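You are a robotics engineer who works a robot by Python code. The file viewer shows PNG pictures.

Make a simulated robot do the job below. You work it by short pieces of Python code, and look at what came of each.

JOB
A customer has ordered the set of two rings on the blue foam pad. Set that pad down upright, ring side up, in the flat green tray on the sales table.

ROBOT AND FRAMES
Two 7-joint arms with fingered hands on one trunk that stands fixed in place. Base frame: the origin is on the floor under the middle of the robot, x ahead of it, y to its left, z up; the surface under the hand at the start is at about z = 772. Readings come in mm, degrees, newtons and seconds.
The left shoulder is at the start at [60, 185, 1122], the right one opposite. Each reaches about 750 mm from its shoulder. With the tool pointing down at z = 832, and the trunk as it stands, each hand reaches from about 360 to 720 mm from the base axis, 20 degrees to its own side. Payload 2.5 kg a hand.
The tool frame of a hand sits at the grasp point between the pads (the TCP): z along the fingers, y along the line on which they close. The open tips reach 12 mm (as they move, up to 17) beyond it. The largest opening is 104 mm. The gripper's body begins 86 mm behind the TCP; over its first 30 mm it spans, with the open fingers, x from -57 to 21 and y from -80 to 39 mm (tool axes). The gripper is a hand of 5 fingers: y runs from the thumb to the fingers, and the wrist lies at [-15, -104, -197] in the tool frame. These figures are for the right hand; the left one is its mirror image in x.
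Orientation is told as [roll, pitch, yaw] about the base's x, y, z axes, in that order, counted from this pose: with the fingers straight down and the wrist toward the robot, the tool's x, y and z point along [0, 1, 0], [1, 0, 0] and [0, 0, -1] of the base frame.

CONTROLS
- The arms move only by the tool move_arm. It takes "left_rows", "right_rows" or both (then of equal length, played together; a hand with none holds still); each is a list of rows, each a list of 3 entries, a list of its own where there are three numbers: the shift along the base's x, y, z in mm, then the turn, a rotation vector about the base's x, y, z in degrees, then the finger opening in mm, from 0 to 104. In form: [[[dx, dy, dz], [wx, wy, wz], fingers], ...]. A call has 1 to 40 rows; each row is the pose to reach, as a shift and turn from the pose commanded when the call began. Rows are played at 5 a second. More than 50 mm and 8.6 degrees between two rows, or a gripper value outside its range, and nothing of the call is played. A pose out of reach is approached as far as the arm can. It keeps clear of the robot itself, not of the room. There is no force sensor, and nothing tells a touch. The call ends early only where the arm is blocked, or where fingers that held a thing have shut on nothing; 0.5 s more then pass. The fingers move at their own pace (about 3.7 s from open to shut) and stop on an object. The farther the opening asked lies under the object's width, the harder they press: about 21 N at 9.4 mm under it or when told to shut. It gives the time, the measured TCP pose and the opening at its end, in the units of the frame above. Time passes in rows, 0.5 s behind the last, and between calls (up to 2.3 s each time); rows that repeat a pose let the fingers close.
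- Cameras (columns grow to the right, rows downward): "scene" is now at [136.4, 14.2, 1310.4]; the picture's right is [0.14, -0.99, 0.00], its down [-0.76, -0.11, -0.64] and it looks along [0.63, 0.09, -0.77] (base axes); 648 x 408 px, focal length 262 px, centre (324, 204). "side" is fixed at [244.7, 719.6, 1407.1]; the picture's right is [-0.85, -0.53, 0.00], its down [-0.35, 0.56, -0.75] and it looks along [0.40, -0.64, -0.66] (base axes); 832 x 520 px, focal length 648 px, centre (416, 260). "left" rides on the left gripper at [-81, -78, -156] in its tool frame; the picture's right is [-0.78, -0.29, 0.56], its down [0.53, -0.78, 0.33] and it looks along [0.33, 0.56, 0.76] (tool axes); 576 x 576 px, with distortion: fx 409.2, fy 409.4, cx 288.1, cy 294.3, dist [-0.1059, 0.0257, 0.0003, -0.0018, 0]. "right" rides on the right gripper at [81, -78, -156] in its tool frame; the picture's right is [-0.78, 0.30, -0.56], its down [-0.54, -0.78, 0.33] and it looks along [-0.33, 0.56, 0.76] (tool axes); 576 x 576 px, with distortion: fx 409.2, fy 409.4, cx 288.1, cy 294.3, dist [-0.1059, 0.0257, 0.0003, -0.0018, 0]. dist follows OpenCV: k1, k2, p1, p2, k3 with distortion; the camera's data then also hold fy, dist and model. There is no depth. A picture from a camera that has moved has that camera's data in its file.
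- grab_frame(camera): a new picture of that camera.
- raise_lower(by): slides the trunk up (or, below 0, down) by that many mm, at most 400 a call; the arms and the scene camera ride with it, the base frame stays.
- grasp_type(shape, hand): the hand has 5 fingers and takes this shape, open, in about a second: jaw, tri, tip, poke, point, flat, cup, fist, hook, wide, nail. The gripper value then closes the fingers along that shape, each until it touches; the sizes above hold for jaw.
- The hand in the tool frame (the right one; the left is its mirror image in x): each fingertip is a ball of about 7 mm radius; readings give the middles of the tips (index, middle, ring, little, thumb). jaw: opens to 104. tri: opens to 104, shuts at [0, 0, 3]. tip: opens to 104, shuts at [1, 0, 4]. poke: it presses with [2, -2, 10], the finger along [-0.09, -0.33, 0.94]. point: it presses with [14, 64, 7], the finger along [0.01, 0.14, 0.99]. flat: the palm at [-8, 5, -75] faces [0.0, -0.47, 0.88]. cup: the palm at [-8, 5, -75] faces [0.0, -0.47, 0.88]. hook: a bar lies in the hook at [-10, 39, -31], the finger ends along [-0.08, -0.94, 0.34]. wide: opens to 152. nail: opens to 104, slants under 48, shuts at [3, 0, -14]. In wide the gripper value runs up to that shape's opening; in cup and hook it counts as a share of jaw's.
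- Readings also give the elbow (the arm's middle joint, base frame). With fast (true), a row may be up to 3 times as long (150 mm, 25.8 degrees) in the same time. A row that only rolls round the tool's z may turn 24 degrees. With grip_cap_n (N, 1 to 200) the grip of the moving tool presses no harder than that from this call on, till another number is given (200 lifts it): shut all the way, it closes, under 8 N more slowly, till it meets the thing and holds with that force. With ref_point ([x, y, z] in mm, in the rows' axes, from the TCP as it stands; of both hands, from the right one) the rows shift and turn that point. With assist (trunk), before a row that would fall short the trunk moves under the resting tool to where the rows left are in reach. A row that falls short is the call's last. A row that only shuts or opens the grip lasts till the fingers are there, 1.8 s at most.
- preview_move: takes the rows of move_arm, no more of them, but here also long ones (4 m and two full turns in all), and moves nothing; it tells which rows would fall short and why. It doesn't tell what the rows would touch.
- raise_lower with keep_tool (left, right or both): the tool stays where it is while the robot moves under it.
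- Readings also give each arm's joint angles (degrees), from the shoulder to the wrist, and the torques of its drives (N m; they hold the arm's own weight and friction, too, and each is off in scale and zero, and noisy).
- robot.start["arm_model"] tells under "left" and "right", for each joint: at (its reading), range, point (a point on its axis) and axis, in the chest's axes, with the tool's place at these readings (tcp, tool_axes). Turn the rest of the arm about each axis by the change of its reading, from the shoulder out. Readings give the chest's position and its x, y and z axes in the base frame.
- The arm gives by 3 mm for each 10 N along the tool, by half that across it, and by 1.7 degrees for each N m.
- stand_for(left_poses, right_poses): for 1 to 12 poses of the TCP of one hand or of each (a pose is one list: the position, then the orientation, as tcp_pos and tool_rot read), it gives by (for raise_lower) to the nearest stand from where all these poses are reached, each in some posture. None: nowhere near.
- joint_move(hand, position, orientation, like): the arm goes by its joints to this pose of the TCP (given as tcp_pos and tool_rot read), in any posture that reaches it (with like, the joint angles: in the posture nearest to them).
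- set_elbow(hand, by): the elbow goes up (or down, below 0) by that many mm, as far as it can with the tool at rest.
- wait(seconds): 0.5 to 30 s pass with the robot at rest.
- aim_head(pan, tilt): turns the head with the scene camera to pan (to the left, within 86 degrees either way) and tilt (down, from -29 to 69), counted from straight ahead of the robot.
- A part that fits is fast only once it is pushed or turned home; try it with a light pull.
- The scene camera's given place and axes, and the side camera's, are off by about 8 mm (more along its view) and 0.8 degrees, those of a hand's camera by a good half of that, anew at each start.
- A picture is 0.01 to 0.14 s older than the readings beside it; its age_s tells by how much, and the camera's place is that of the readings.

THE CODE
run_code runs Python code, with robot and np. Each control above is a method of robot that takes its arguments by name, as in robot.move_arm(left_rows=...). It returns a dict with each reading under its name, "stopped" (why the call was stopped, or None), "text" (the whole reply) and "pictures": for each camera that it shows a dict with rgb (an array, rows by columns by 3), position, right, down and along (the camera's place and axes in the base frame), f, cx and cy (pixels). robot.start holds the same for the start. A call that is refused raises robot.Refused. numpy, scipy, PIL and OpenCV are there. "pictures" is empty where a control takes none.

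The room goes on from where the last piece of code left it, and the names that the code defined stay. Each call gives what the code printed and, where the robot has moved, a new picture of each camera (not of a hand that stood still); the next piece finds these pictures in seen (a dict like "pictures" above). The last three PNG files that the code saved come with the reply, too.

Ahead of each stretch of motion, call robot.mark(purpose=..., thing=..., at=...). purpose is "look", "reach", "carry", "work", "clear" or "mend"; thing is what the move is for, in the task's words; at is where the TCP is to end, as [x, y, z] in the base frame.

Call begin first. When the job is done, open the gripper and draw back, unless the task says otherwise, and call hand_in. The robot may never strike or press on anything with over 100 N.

Request:
begin()

```text
The code runs in /workdir/runs/start0.
clock: 0.0
left_tcp_pos: [325.4, 405.1, 1038.4]
left_tool_rot: [0.0, 0.1, 0.0]
left_grip_width: 104.0
left_shape: jaw
left_fingertips: [[-6.4, 58.7, 2.7], [11.0, 58.4, 4.0], [28.0, 59.3, 0.0], [42.5, 57.3, -19.1], [-0.6, -59.2, 2.4]]
left_joint angles: [-24.7, 71.4, 68.2, 118.2, 84.7, -98.5, 10.9]
left_joint torques: [3.07, 7.16, 4.9, -0.23, -0.17, 0.57, 0.0]
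left_elbow: [39.8, 447.4, 1056.2]
right_tcp_pos: [471.6, -16.0, 1068.6]
right_tool_rot: [0.1, 0.1, -0.1]
right_grip_width: 103.4
right_shape: jaw
right_fingertips: [[6.0, 58.3, 3.0], [-10.7, 59.2, 3.5], [-28.0, 59.3, 0.6], [-43.0, 57.0, -19.2], [0.0, -59.4, 1.1]]
right_joint angles: [110.6, 23.3, -84.1, 99.5, -105.0, 91.7, -104.8]
right_joint torques: [7.38, -0.05, 6.64, -1.85, -0.86, -0.15, -0.04]
right_elbow: [297.7, -273.9, 1212.6]
trunk travel left (down, up): [-677.0, 173.0]
chest position: [2.3, 1.6, 1122.7]
chest axes: [[1.0, -0.0002, -0.0029], [0.0002, 1.0, -0.0018], [0.0029, 0.0018, 1.0]]
head pan, tilt: [8.2, 50.3]
at 0 s; pictures: scene, right, left, side
```

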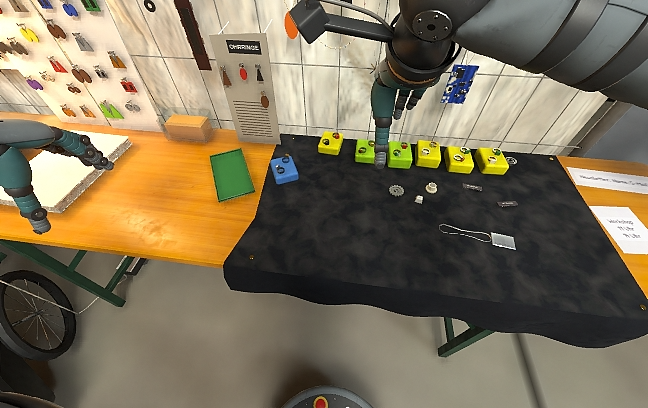

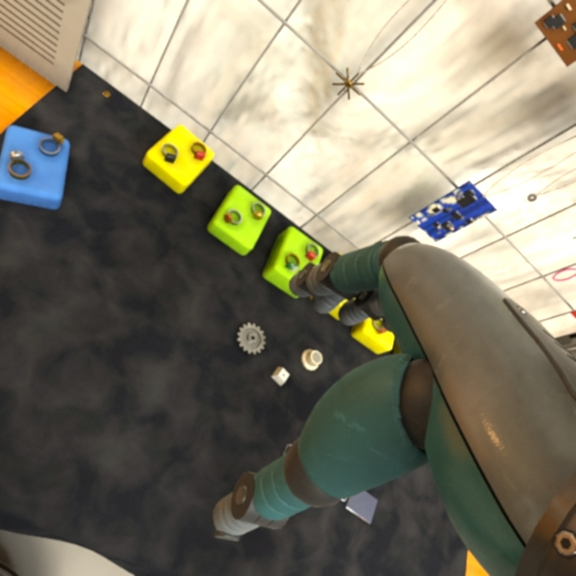

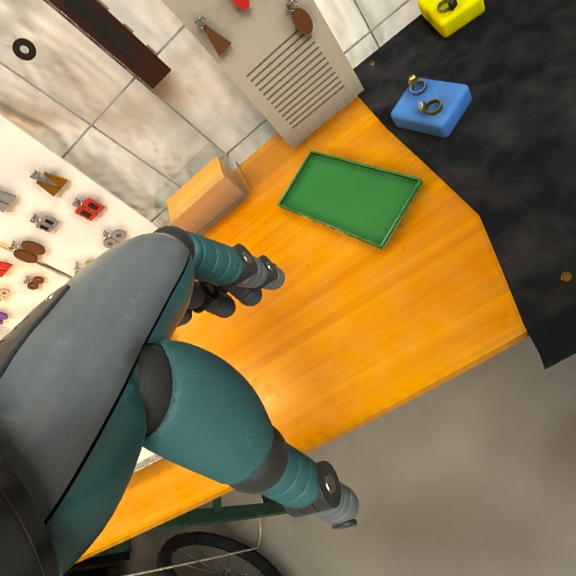

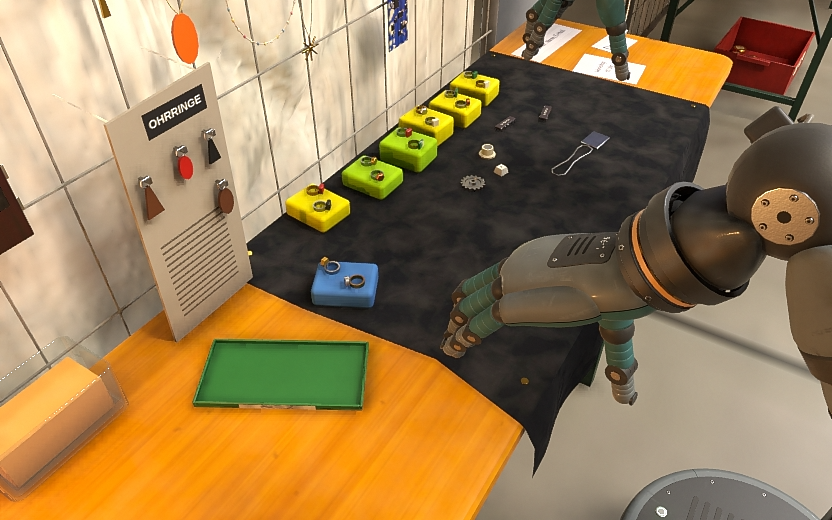

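```python
import cv2, numpy as np
from PIL import Image
S=robot.start
print(S.keys())
P=S['pictures']
for k,p in P.items():
    print(k,{a:(b if a!='rgb' else b.shape) for a,b in p.items()})
def crop(p,box,s,name):
    im=Image.fromarray(p['rgb']).crop(box); im=im.resize((im.width*s,im.height*s),Image.BICUBIC); im.save(name)
crop(P['side'],(290,240,400,320),9,'a.png')
crop(P['left'],(380,60,490,150),9,'b.png')
crop(P['right'],(0,110,100,220),8,'c.png')
print(S['arm_model'])
```

```text
dict_keys(['stopped', 'text', 'clock', 'left_tcp_pos', 'left_tool_rot', 'left_grip_width', 'left_shape', 'left_fingertips', 'left_joint angles', 'left_joint torques', 'left_elbow', 'right_tcp_pos', 'right_tool_rot', 'right_grip_width', 'right_shape', 'right_fingertips', 'right_joint angles', 'right_joint torques', 'right_elbow', 'trunk travel left (down, up)', 'chest position', 'chest axes', 'head pan, tilt', 'pictures', 'arm_model'])
scene {'position': array([ 136.4,   14.2, 1310.4]), 'right': array([ 0.1425, -0.9898,  0.0014]), 'down': array([-0.7633, -0.1108, -0.6365]), 'along': array([ 0.6301,  0.0897, -0.7713]), 'f': 261.5, 'cx': 324.0, 'cy': 204.0, 'age_s': 0.094, 'rgb': (408, 648, 3)}
right {'position': array([ 394.2,   66.6, 1224. ]), 'right': array([ 0.2973, -0.7758,  0.5565]), 'down': array([-0.7769, -0.5354, -0.3313]), 'along': array([ 0.5549, -0.3339, -0.762 ]), 'f': 409.2, 'cx': 288.1, 'cy': 294.3, 'fy': 409.4, 'dist': array([-0.1059,  0.0257,  0.0003, -0.0018,  0.    ]), 'model': 'radial', 'age_s': 0.108, 'rgb': (576, 576, 3)}
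left {'position': array([ 248.3,  323.5, 1193.7]), 'right': array([-0.2965, -0.7767, -0.5557]), 'down': array([-0.7766,  0.5348, -0.3332]), 'along': array([ 0.556 ,  0.3327, -0.7616]), 'f': 409.2, 'cx': 288.1, 'cy': 294.3, 'fy': 409.4, 'dist': array([-0.1059,  0.0257,  0.0003, -0.0018,  0.    ]), 'model': 'radial', 'age_s': 0.108, 'rgb': (576, 576, 3)}
side {'position': array([ 244.7,  719.6, 1407.1]), 'right': array([-0.8505, -0.5259,  0.    ]), 'down': array([-0.347 ,  0.5611, -0.7515]), 'along': array([ 0.3952, -0.6392, -0.6597]), 'f': 648.0, 'cx': 416.0, 'cy': 260.0, 'age_s': 0.111, 'rgb': (520, 832, 3)}
{'left': {'at': [-24.74, 71.44, 68.17, 118.25, 84.71, -98.51, 10.92], 'range': [[-66.0, 170.0], [-23.0, 147.0], [-147.0, 147.0], [2.0, 144.0], [-164.0, 164.0], [-115.0, 115.0], [-172.0, 172.0]], 'point': [[56.7, 122.8, 0.3], [56.7, 183.0, 0.5], [46.0, 259.8, -22.8], [35.1, 445.0, -64.3], [95.1, 449.0, -5.7], [213.6, 416.1, 116.6], [246.9, 416.2, 72.9]], 'axis': [[0.0, -1.0, -0.0018], [0.9094, 0.0007, -0.4159], [0.1324, -0.9485, 0.2877], [0.6976, -0.1171, -0.7069], [-0.6829, 0.1897, -0.7054], [-0.1514, -0.9815, -0.1174], [-0.6057, -0.0017, 0.7957]], 'slides': [False, False, False, False, False, False, False], 'tcp': [318.9, 401.6, -80.1], 'tool_axes': [[0.0007, 1.0, 0.0027], [1.0, -0.0007, 0.0049], [0.0049, 0.0027, -1.0]]}, 'right': {'at': [110.56, 23.32, -84.06, 99.5, -105.01, 91.74, -104.76], 'range': [[-66.0, 170.0], [-23.0, 147.0], [-147.0, 147.0], [2.0, 144.0], [-164.0, 164.0], [-115.0, 115.0], [-172.0, 172.0]], 'point': [[56.7, -126.8, -0.1], [56.7, -187.0, -0.2], [126.3, -219.1, 26.1], [295.3, -275.8, 92.1], [328.4, -201.8, 114.1], [360.5, -34.3, 145.5], [393.8, -34.2, 101.7]], 'axis': [[0.0, -1.0, -0.0018], [0.3539, 0.0017, -0.9353], [0.8589, -0.3964, 0.3243],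 [-0.3904, -0.0967, 0.9156], [0.1853, 0.9659, 0.1811], [-0.7699, 0.2572, -0.584], [0.6047, 0.0018, -0.7964]], 'slides': [False, False, False, False, False, False, False], 'tcp': [465.7, -18.8, -51.3], 'tool_axes': [[0.0009, 1.0, 0.003], [1.0, -0.0009, 0.0036], [0.0036, 0.003, -1.0]]}}
at 0 s; pictures: a.png, b.png, c.png
```

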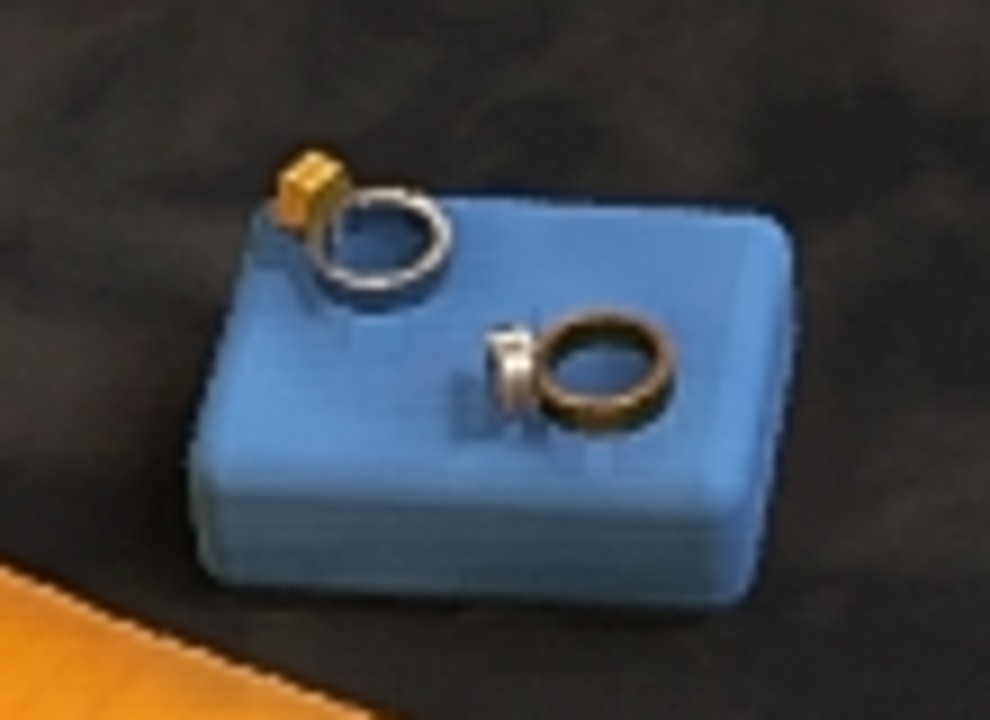

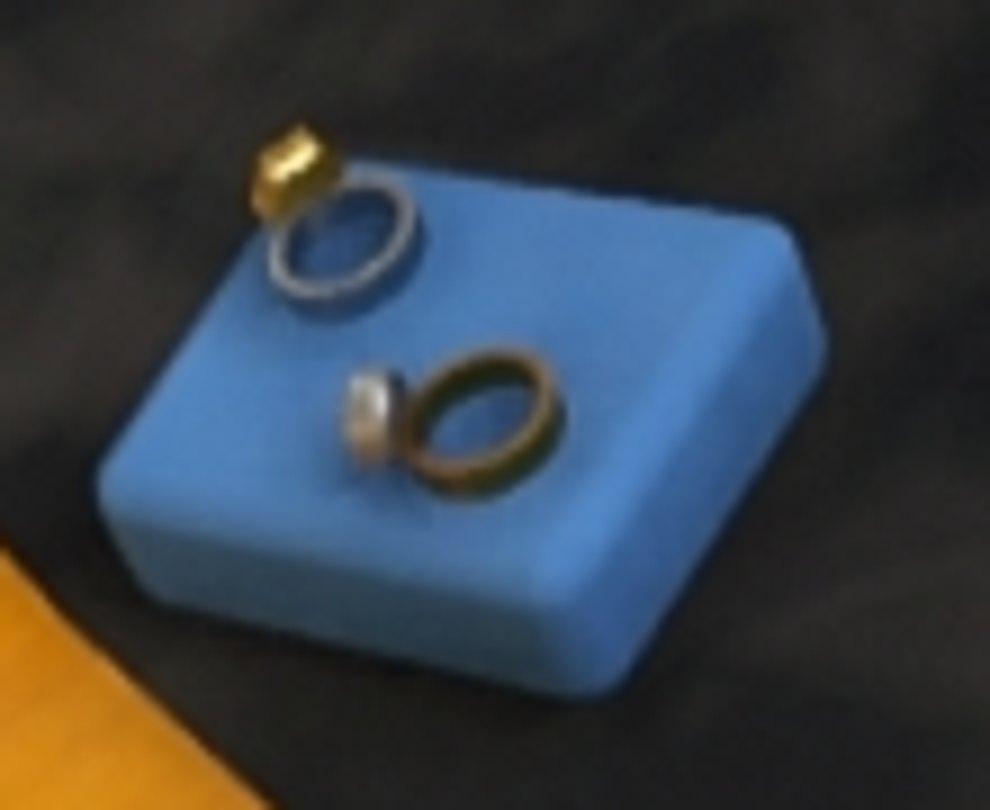

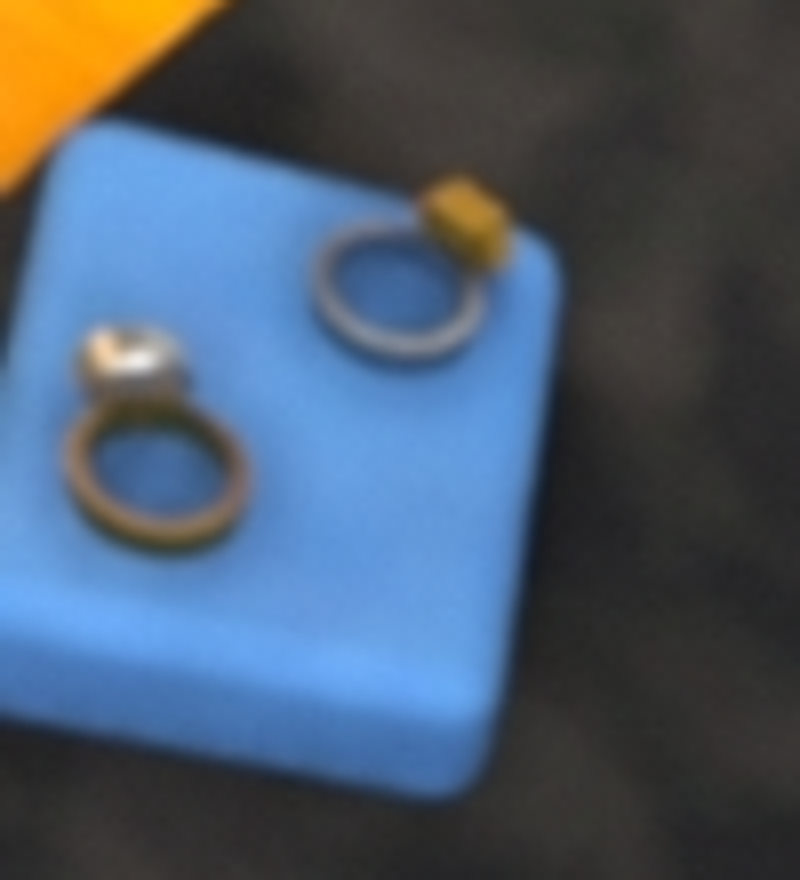

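```python
def ray(p,u,v):
    if 'dist' in p:
        K=np.array([[p['f'],0,p['cx']],[0,p['fy'],p['cy']],[0,0,1]])
        x,y=cv2.undistortPoints(np.array([[[u,v]]],float),K,np.array(p['dist']))[0,0]
    else:
        x,y=(u-p['cx'])/p['f'],(v-p['cy'])/p['f']
    d=x*np.array(p['right'])+y*np.array(p['down'])+np.array(p['along'])
    return np.array(p['position'],float),d/np.linalg.norm(d)
def onz(p,u,v,z):
    o,d=ray(p,u,v); return o+d*(z-o[2])/d[2]
def tri(obs):
    A=np.zeros((3,3));b=np.zeros(3);R=[ray(*o) for o in obs]
    for o,d in R:
        M=np.eye(3)-np.outer(d,d);A+=M;b+=M@o
    X=np.linalg.solve(A,b)
    return X.round(1),[round(float(np.linalg.norm(np.cross(X-o,d))),1) for o,d in R]
def proj(p,X):
    X=np.atleast_2d(np.array(X,float))-p['position']
    c=np.stack([X@p['right'],X@p['down'],X@p['along']],1)
    K=np.array([[p['f'],0,p['cx']],[0,p.get('fy',p['f']),p['cy']],[0,0,1]])
    return cv2.projectPoints(c,np.zeros(3),np.zeros(3),K,np.array(p.get('dist',np.zeros(5)),float))[0][:,0]
sd,L,R_,sc=P['side'],P['left'],P['right'],P['scene']
a=lambda u,v:(sd,290+u/9,240+v/9)
b=lambda u,v:(L,380+u/9,60+v/9)
c=lambda u,v:(R_,u/8,110+v/8)
for n,o in dict(gold=[a(312,185),b(295,172),c(465,222)],ring1=[a(380,240),b(343,238),c(400,288)],ring2=[a(603,365),b(483,417),c(158,470)],stone=[a(513,368),b(372,415),c(133,362)]).items():
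    print(n,tri(o),tri(o[1:]),tri(o[:2]))
crop(sd,(180,325,385,425),5,'a.png')
crop(L,(265,135,440,260),6,'b.png')
crop(sc,(195,135,315,215),9,'c.png')
```

```text
gold (array([700.9, 215. , 809.9]), [7.6, 3.3, 6.1]) (array([700.5, 216.1, 804.8]), [3.0, 3.0]) (array([702.7, 216.2, 812.4]), [4.9, 4.9])
ring1 (array([687.9, 215.8, 805.9]), [7.1, 3.3, 5.8]) (array([687.6, 216.9, 800.8]), [2.9, 2.9]) (array([689.3, 217.2, 808.5]), [4.7, 4.7])
ring2 (array([642.6, 219.8, 805.5]), [7.1, 3.1, 5.7]) (array([641.6, 220.8, 801. ]), [2.7, 2.7]) (array([644.7, 220.8, 807.4]), [4.6, 4.6])
stone (array([651.8, 230.6, 809.2]), [6.7, 3.2, 5.5]) (array([651.6, 231.7, 804.1]), [2.8, 2.8]) (array([652.7, 232.2, 812.1]), [4.4, 4.4])
at 0 s; pictures: a.png, b.png, c.png
```

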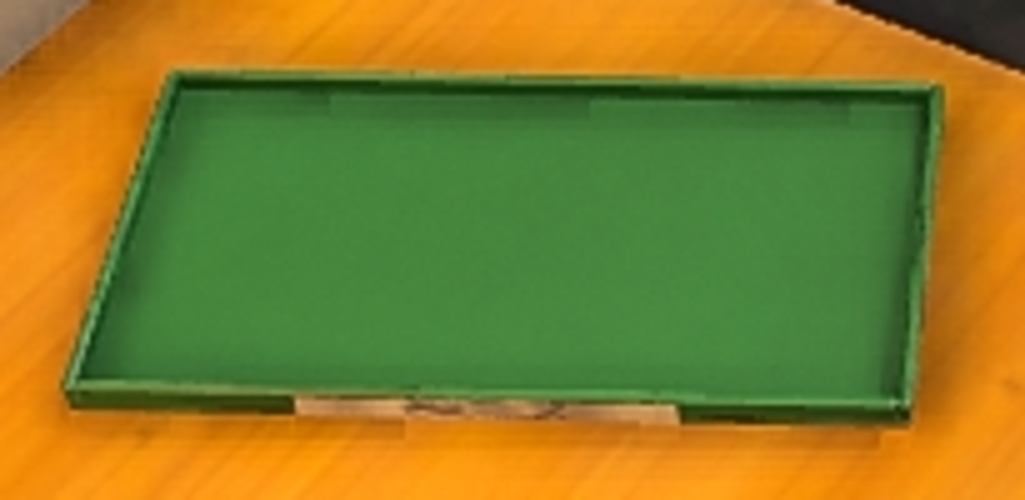

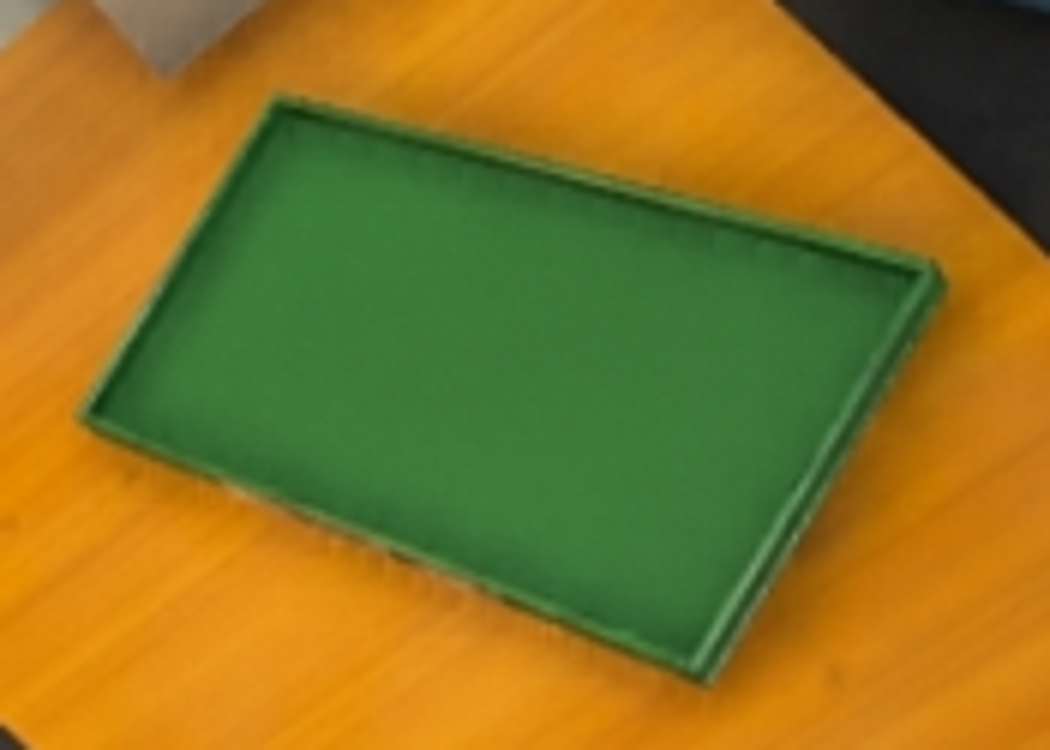

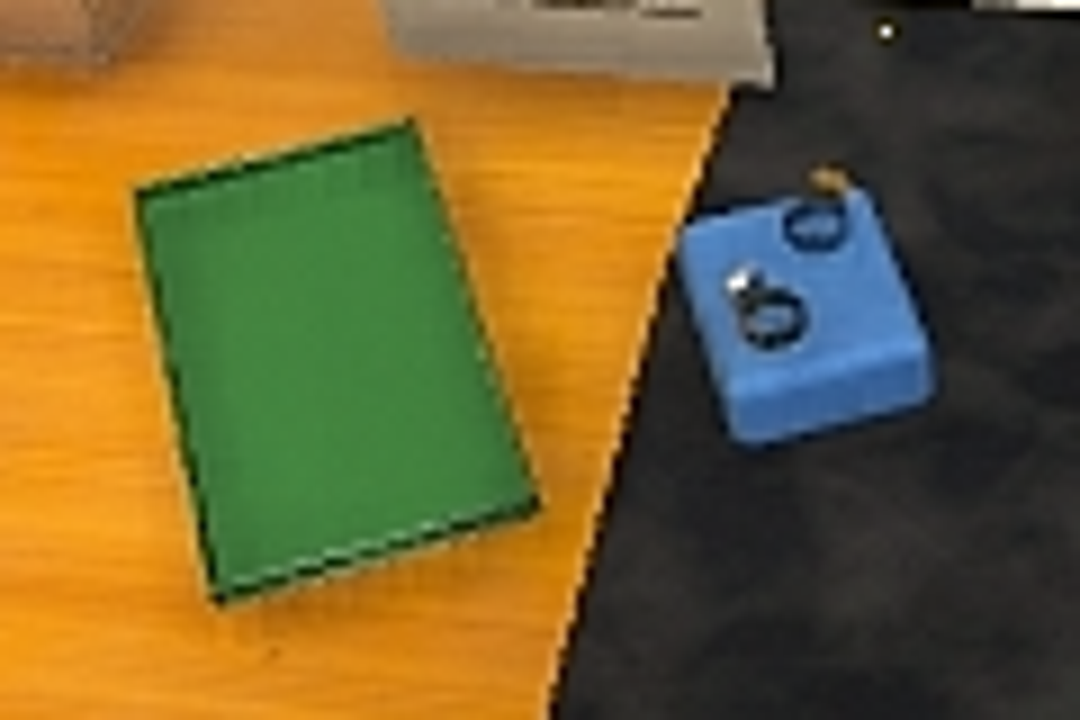

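```python
a2=lambda u,v:(sd,180+u/5,325+v/5)
b2=lambda u,v:(L,265+u/6,135+v/6)
c2=lambda u,v:(sc,195+u/9,135+v/9)
obs=dict(gold=[a(312,185),b(295,172),c(465,222),c2(828,181)],ring1=[a(380,240),b(343,238),c(400,288),c2(815,226)],ring2=[a(603,365),b(483,417),c(158,470),c2(772,316)],stone=[a(513,368),b(372,415),c(133,362),c2(743,285)],
 t1=[a2(170,70),b2(277,93),c2(414,117)],t2=[a2(943,86),b2(935,260),c2(540,500)],t3=[a2(912,405),b2(705,673),c2(215,593)],t4=[a2(63,387),b2(77,415),c2(131,187)])
for n,o in obs.items(): print(n,tri(o),[onz(*q,780 if n[0]=='t' else 803).round(0) for q in o])
crop(sd,(230,40,630,300),3,'a.png')
crop(R_,(60,50,400,420),3,'b.png')
crop(sc,(220,110,540,280),4,'c.png')
```

```text
gold (array([705.5, 211.9, 808.3]), [5.0, 6.1, 9.0, 9.4]) [array([716., 203., 803.]), array([707., 216., 803.]), array([699., 215., 803.]), array([722., 209., 803.])]
ring1 (array([692. , 212.9, 803.5]), [5.3, 5.6, 8.0, 7.6]) [array([699., 208., 803.]), array([689., 218., 803.]), array([683., 214., 803.]), array([699., 208., 803.])]
ring2 (array([646.9, 216.6, 803.4]), [4.7, 5.9, 8.5, 9.1]) [array([653., 213., 803.]), array([643., 222., 803.]), array([638., 218., 803.]), array([656., 211., 803.])]
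stone (array([655.9, 227.5, 807.1]), [4.4, 6.0, 8.1, 8.8]) [array([664., 220., 803.]), array([656., 232., 803.]), array([649., 230., 803.]), array([668., 224., 803.])]
t1 (array([766. , 379. , 771.4]), [3.2, 7.7, 4.8]) [array([761., 380., 780.]), array([748., 383., 780.]), array([761., 371., 780.])]
t2 (array([592.8, 277.3, 771.1]), [3.2, 7.4, 5.2]) [array([588., 280., 780.]), array([581., 285., 780.]), array([590., 270., 780.])]
t3 (array([541.5, 362.4, 770.6]), [2.7, 8.2, 6.3]) [array([538., 365., 780.]), array([528., 367., 780.]), array([540., 353., 780.])]
t4 (array([715.4, 464.7, 771.2]), [2.8, 7.6, 5.2]) [array([710., 465., 780.]), array([700., 467., 780.]), array([711., 454., 780.])]
at 0 s; pictures: a.png, b.png, c.png
```

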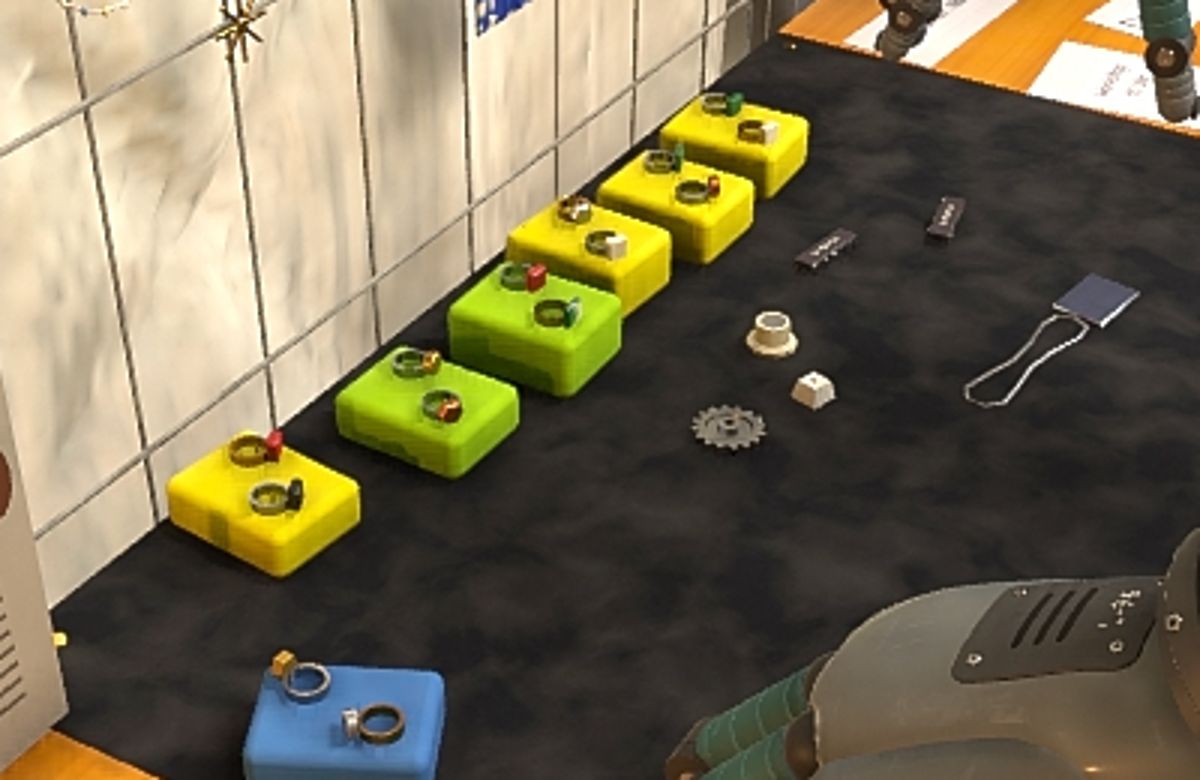

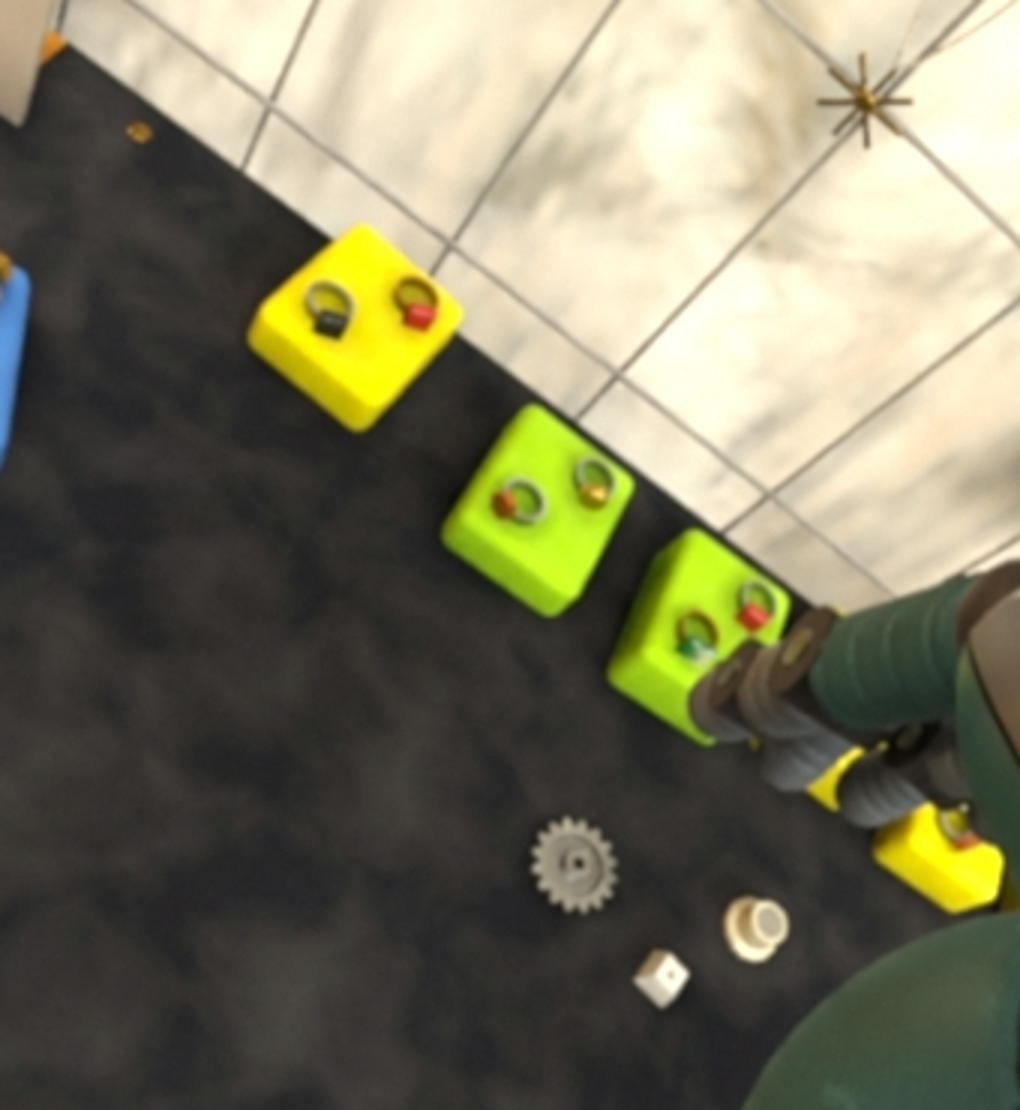

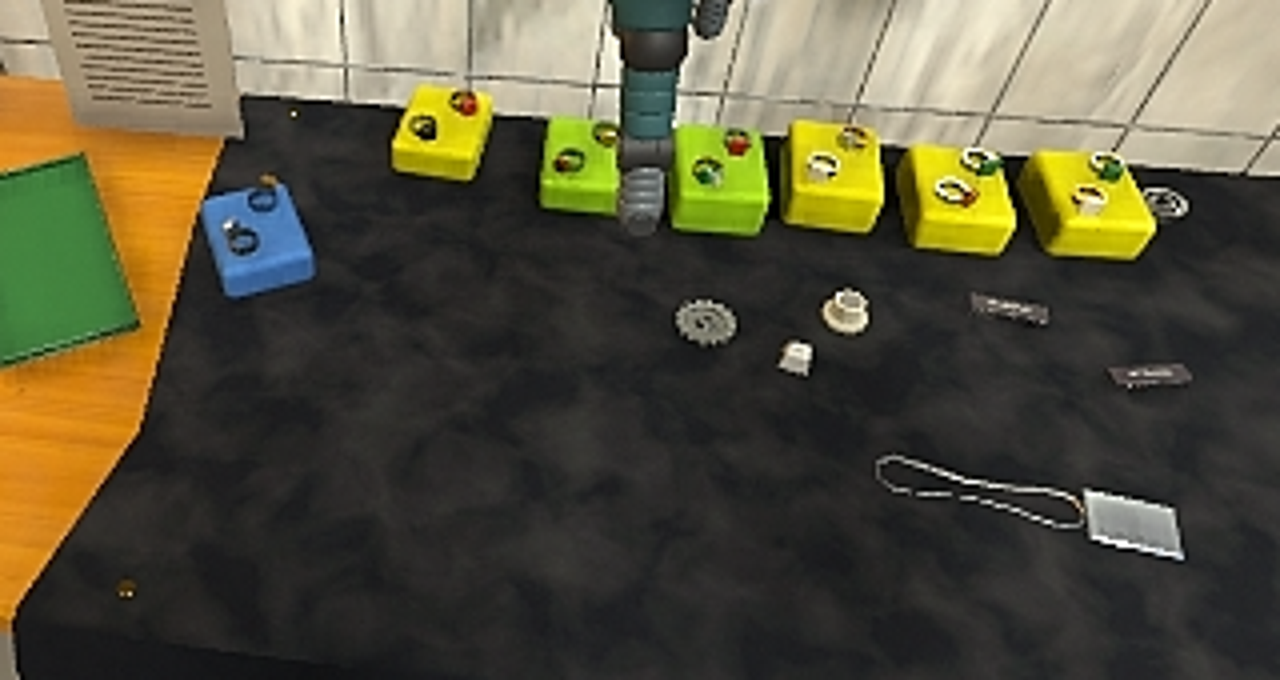

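```python
from scipy.spatial.transform import Rotation as Rot
R0=np.array([[0,1,0],[1,0,0],[0,0,-1]],float).T
def Rtool(rpy): return Rot.from_euler('xyz',rpy,degrees=True).as_matrix()@R0
def tips(r,h): return np.array(r[h+'_tcp_pos'])+np.array(r[h+'_fingertips'])@Rtool(r[h+'_tool_rot']).T
def overlay(p,box,s,pts,name=None,rad=None,lines=None):
    im=np.array(Image.fromarray(p['rgb']).crop(box).resize(((box[2]-box[0])*s,(box[3]-box[1])*s),Image.BICUBIC))
    f=lambda X:((proj(p,X)-box[:2])*s).round().astype(int)
    if len(pts):
      for X,q in zip(pts,f(pts)):
        rr=3 if rad is None else int(rad*p['f']/((X-p['position'])@p['along'])*s)
        cv2.circle(im,tuple(int(x) for x in q),abs(rr),(255,0,0),1);cv2.circle(im,tuple(int(x) for x in q),1,(255,0,0),1)
    for l in lines or []:
        cv2.polylines(im,[f(l).astype(np.int32)],False,(255,0,255),1)
    if name: Image.fromarray(im).save(name)
    return im
T=np.vstack([tips(S,'left'),tips(S,'right')])
i1=overlay(sd,(420,290,660,420),5,T,rad=7); i2=overlay(sd,(420,0,660,100),5,T,rad=7)
Image.fromarray(np.vstack([i1,i2])).save('a.png')
i1=overlay(sc,(0,120,130,250),6,T,rad=7); i2=overlay(sc,(350,60,430,190),6,T,rad=7)
Image.fromarray(np.hstack([i1,i2])).save('b.png')
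i1=overlay(L,(180,230,380,550),3,T[:5],rad=7); i2=overlay(R_,(196,230,396,550),3,T[5:],rad=7)
Image.fromarray(np.hstack([i1,i2])).save('c.png')
```

```text
at 0 s; pictures: a.png, b.png, c.png
```

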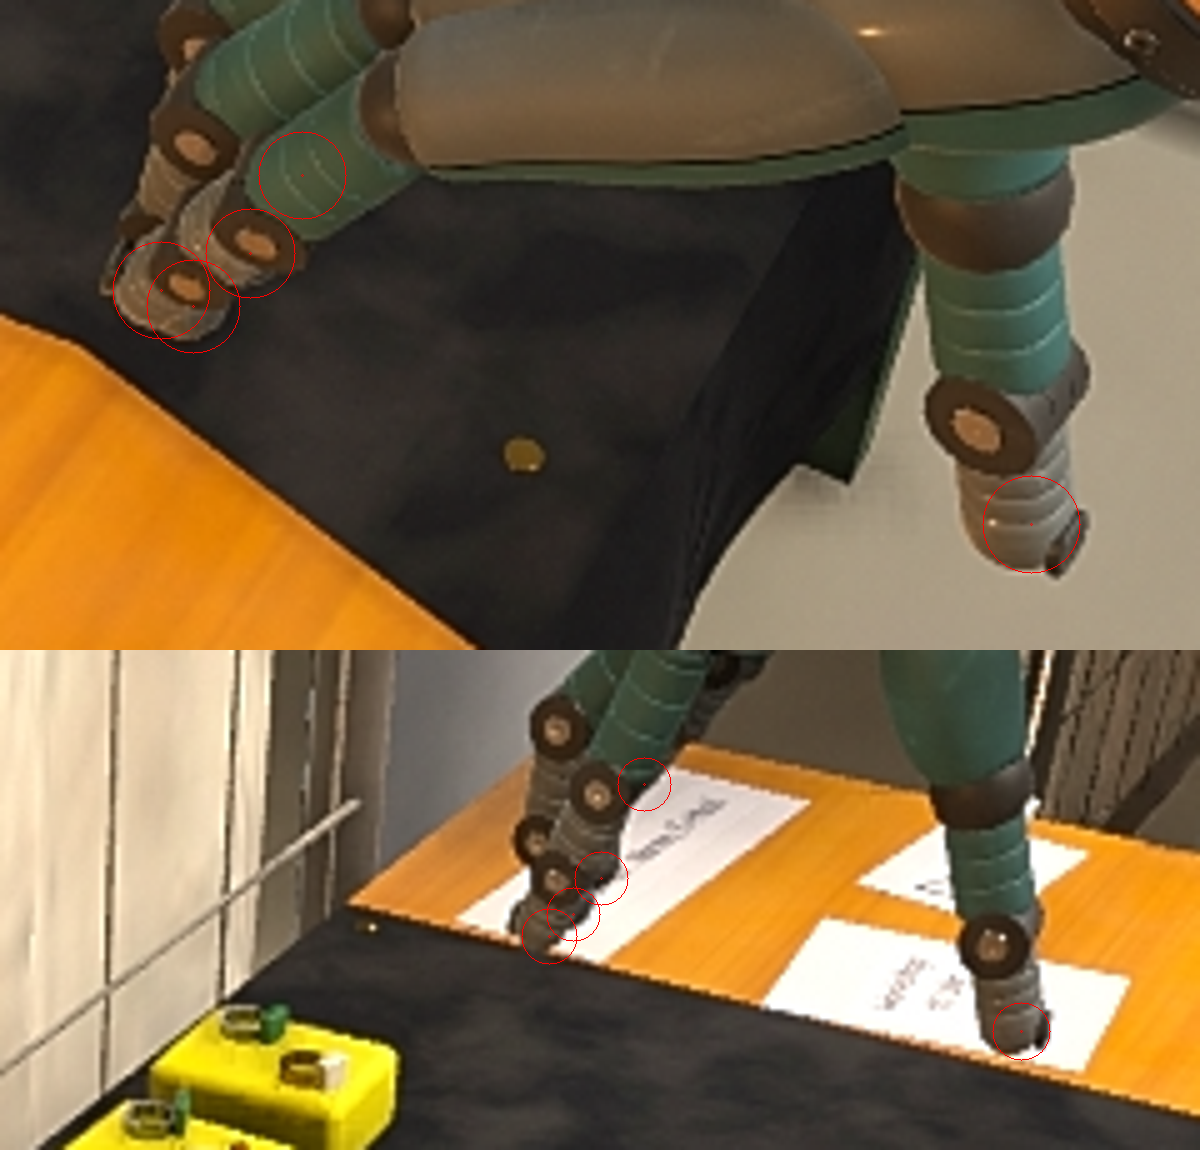

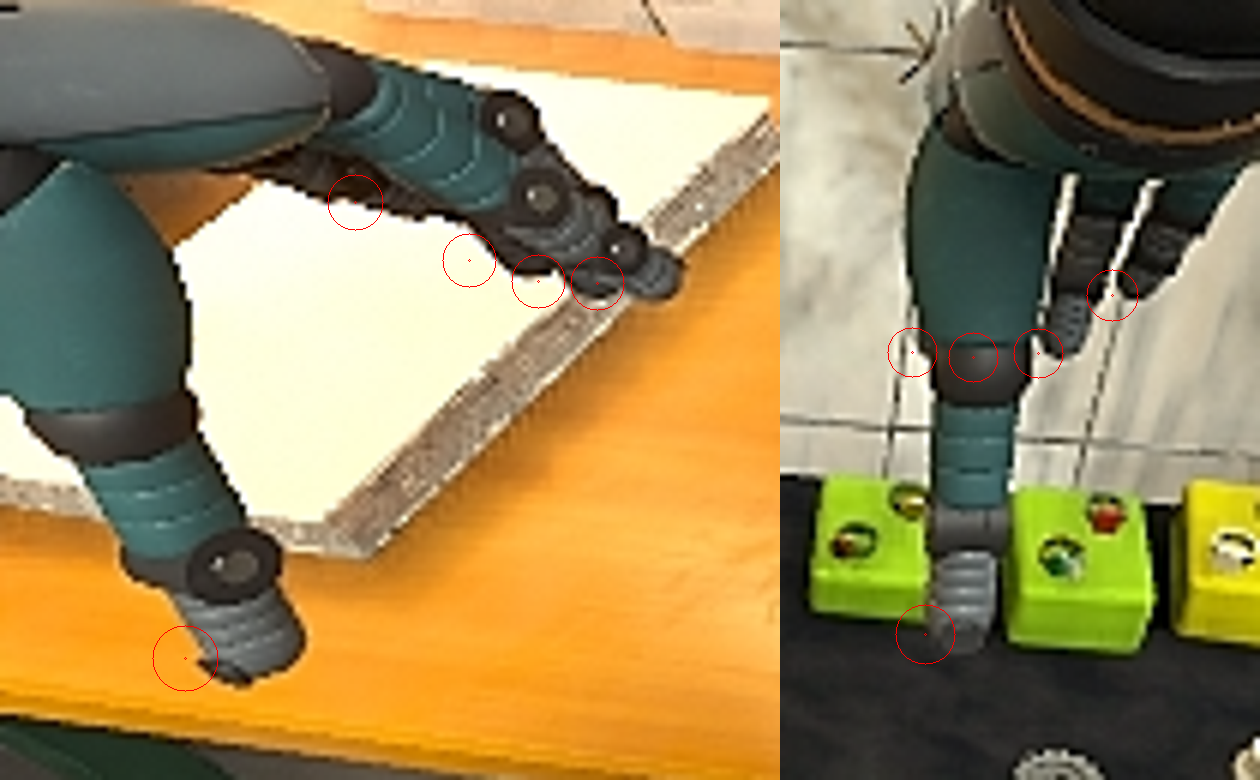

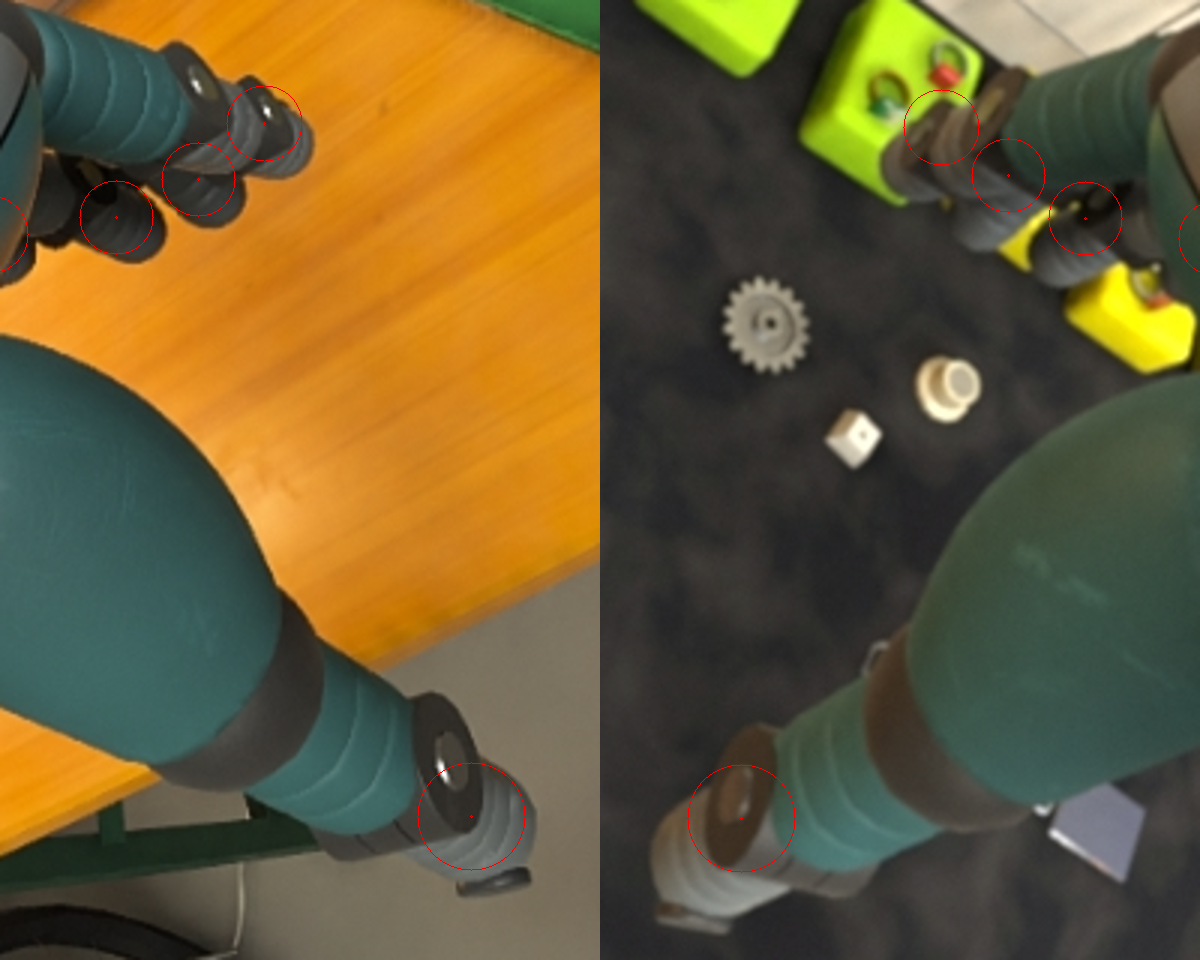

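```python
from scipy.optimize import least_squares
a3=lambda u,v:(sd,230+u/3,40+v/3)
r3=lambda u,v:(R_,60+u/3,50+v/3)
c3=lambda u,v:(sc,220+u/4,110+v/4)
obs.update(gear=[a3(729,424),r3(576,863),c3(706,321)],key=[a3(815,381),r3(671,974),c3(798,350)],knob=[a3(772,321),r3(768,920),c3(849,298)],
 red1=[a3(274,445),r3(420,315),c3(467,104)],blk=[a3(295,494),r3(331,323),c3(426,131)],red2=[a3(536,277),r3(754,615),c3(738,147)],
 star=[a3(239,20),r3(866,100)],pin=[a3(60,639),r3(139,131),c3(294,114),(L,372,63.5)],pin2=[(sd,420+524/5,290+455/5),c3(127,589),(L,566.5,277)],
 sign=[a3(68,714),r3(20,125),c3(243,137),(L,363.5,89)])
TL,TR=tips(S,'left'),tips(S,'right')
known=[(sd,624,394,TL[4]),(sd,622.4,74.8,TR[4]),(sd,528,55.4,TR[0]),(sc,42.5,227.5,TL[4]),(sc,109.2,165.3,TL[0]),(sc,99.3,165.3,TL[1]),(sc,379.7,164.2,TR[4]),(sc,397,115.8,TR[2]),
(L,273.3,278.3,TL[0]),(L,250.3,294.3,TL[1]),(L,223.7,306,TL[2]),(L,340,507.3,TL[4]),(R_,301,285,TR[0]),(R_,325,301.7,TR[1]),(R_,350.7,314,TR[2]),(R_,231,518.3,TR[4])]
cams=[sd,sc,L,R_]; idx={id(p):i for i,p in enumerate(cams)}
def corr(p,e):
    q=dict(p);M=np.stack([p['right'],p['down'],p['along']],1)
    M2=M@Rot.from_rotvec(e[3:],degrees=True).as_matrix()
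    q['position']=np.array(p['position'])+M@e[:3];q['right'],q['down'],q['along']=M2.T
    return q
names=list(obs)
def res(x):
    E=x[:24].reshape(4,6);X=x[24:].reshape(-1,3);C=[corr(p,e) for p,e in zip(cams,E)];r=[]
    for n,Xi in zip(names,X):
        for p,u,v in obs[n]: r+=list((proj(C[idx[id(p)]],Xi)[0]-[u,v])/0.6)
    for p,u,v,Xi in known: r+=list((proj(C[idx[id(p)]],Xi)[0]-[u,v])/(3 if 'dist' in p else 1.5))
    for i,e in enumerate(E): r+=list(e/(np.array([5,5,8,.5,.5,.5])*(1 if i<2 else .6)))
    return np.array(r)
x0=np.r_[np.zeros(24),np.concatenate([tri(obs[n])[0] for n in names])]
so=least_squares(res,x0,loss='soft_l1');E=so.x[:24].reshape(4,6);print(E.round(2),so.cost)
XX=dict(zip(names,so.x[24:].reshape(-1,3)))
for n in names: print(n,XX[n].round(1))
print(res(so.x).round(1))
C=[corr(p,e) for p,e in zip(cams,E)]
```

```text
[[ 0.95 -1.93 -0.24 -0.33  0.05 -0.04]
 [-6.73  3.39 -4.07 -0.07 -0.32  0.25]
 [-2.33 -2.93 -3.56  0.11  0.15 -0.06]
 [ 3.9  -6.03 -2.04  0.25  0.13 -0.1 ]] 17.306844096521314
gold [702.8 214.9 812.8]
ring1 [689.9 215.8 808.4]
ring2 [644.8 219.7 807.8]
stone [654.  230.4 811.5]
t1 [756.9 381.7 779. ]
t2 [585.2 281.6 779.6]
t3 [535.1 365.4 777.8]
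t4 [707.1 466.5 779. ]
gear [ 638.5 -103.9  781. ]
key [ 614.3 -162.7  785.9]
knob [ 660.6 -198.4  792. ]
red1 [814.5  79.8 812. ]
blk [779.5 107.4 810.9]
red2 [ 779.3 -123.3  822.3]
star [886.7 -12.2 992.3]
pin [836.7 228.9 775.4]
pin2 [390.1 228.4 772.7]
sign [800.1 264.2 773.1]
[ 0.4  0.4 -0.1 -0.2  0.3 -0.4 -0.2  0.6  0.1  0.2  0.   0.1 -0.1  0.
  0.3 -1.   0.5  0.1 -0.5  0.   0.3  0.  -0.3  0.  -0.2 -0.1  0.1 -0.
 -0.1  0.1 -0.  -0.2  0.1 -0.  -0.3  0.1  0.4  0.2 -0.5 -0.7  0.6  0.8
 -0.3 -0.4  0.3  0.3 -0.4 -0.6  0.1  0.7  0.  -0.1 -0.2  0.2  0.3  0.1
  0.   0.2  0.2  0.1 -0.3 -0.4 -0.2 -0.3 -0.1  0.   0.   0.3 -0.1 -0.2
  0.1 -0.1 -0.3  0.7 -0.  -0.2 -0.2 -0.3  0.7  0.7  0.   0.  -0.2 -0.2
  0.7  0.2 -0.3 -0.2 -0.2  0.6 -0.1 -0.7  0.3  1.6  0.7 -0.5 -0.3  0.5
 -0.4  0.5 -0.2 -1.   0.1 -1.   0.   0.5 -0.4 -0.4  0.2 -0.3 -0.5 -1.5
 -0.1  0.  -0.4  0.1  0.7  0.7 -0.2 -0.3  0.5 -0.5  0.5 -0.4  0.3 -0.
 -0.6  0.5 -0.5  0.4  0.1 -0.8  0.4  0.6 -0.6 -0.3 -0.3  0.4 -0.3  0.6
  0.1 -0.6  0.1  0.2 -0.4 -0.3 -0.4  0.4  0.5 -0.6  0.2 -0.4 -0.  -0.7
  0.1 -0.1 -1.3  0.7 -0.5 -0.1 -0.6  0.5 -0.8 -1.  -0.7  0.4  0.5 -0.2
  1.3 -2.  -0.4  0.8  0.4 -0.3]
at 0 s; pictures: none, as the robot has not moved
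```

```python
def bluemask(p,X,rad=60):
    hsv=cv2.cvtColor(p['rgb'],cv2.COLOR_RGB2HSV); rgb=p['rgb'].astype(int)
    m=((rgb[...,2]-rgb[...,0]>22)&(rgb[...,2]>=rgb[...,1]-3)).astype(np.uint8)
    q=proj(p,X)[0]; rr=rad*1.3*p['f']/((X-p['position'])@p['along'])
    yy,xx=np.mgrid[:m.shape[0],:m.shape[1]]; m&=((xx-q[0])**2+(yy-q[1])**2<rr**2).astype(np.uint8)
    n,l,st,_=cv2.connectedComponentsWithStats(m); k=1+np.argmax(st[1:,4]); return (l==k).astype(np.uint8)
sph=np.array([[np.cos(t)*np.cos(f),np.cos(t)*np.sin(f),np.sin(t)] for t in np.linspace(-np.pi/2,np.pi/2,13) for f in np.linspace(0,2*np.pi,24,endpoint=False)])
def boxpts(q,z0=772,r=5):
    x,y,yaw,l,w,h=q[:6]
    c=np.array([[i*(l/2-r),j*(w/2-r),h/2+k*(h/2-r)] for i in(-1,1) for j in (-1,1) for k in(-1,1)])
    pts=(c[:,None]+r*sph[None]).reshape(-1,3)
    return pts@Rot.from_euler('z',yaw,degrees=True).as_matrix().T+[x,y,z0]
def boxlines(q,z0=772):
    x,y,yaw,l,w,h=q[:6];Rz=Rot.from_euler('z',yaw,degrees=True).as_matrix()
    cs=np.array([[1,1],[1,-1],[-1,-1],[-1,1],[1,1]])*[l/2,w/2]
    lo=np.c_[cs,np.zeros(5)]@Rz.T+[x,y,z0];hi=lo+[0,0,h]
    return [lo,hi]+[np.array([lo[i],hi[i]]) for i in range(4)]
ang=np.linspace(0,2*np.pi,48,endpoint=False);D=np.c_[np.cos(ang),np.sin(ang)]
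sup=[]
for p in C:
    m=bluemask(p,np.array([665,220,790.]));yy,xx=np.nonzero(m);pt=np.c_[xx,yy]+.5
    s=(pt@D.T); k=s.argmax(0); sup.append((s.max(0)+.2,pt[k,0]>2))
def rs(q):
    r=[]
    for p,(s,ok) in zip(C,sup): r+=list(((proj(p,boxpts(q,q[6],q[7]))@D.T).max(0)-s)[ok])
    return np.array(r)
f=least_squares(rs,[665,220,30,90,70,30,772,5],loss='soft_l1',diff_step=1e-4);print(f.x.round(1),np.abs(f.fun).mean())
pad=f.x
overlay(C[0],(290,240,400,320),9,[],'a.png',lines=boxlines(pad,pad[6]))
overlay(C[2],(380,60,490,150),9,[],'b.png',lines=boxlines(pad,pad[6]))
overlay(C[3],(0,110,100,220),8,[],'c.png',lines=boxlines(pad,pad[6]))
tc=np.mean([XX['t%d'%i] for i in(1,2,3,4)],0);d=XX['t1']-XX['t2']+XX['t4']-XX['t3'];print(tc,np.degrees(np.arctan2(d[1],d[0])),np.linalg.norm(d)/2,np.linalg.norm(XX['t3']-XX['t2']))
```

```text
[666.9 216.9  26.9  86.5  67.1  30.9 773.5   8.7] 0.5643484599786969
[646.0990334  373.81329572 778.82708597] 30.361900473577435 199.12713113738735 97.63013611704109
at 0 s; pictures: a.png, b.png, c.png
```

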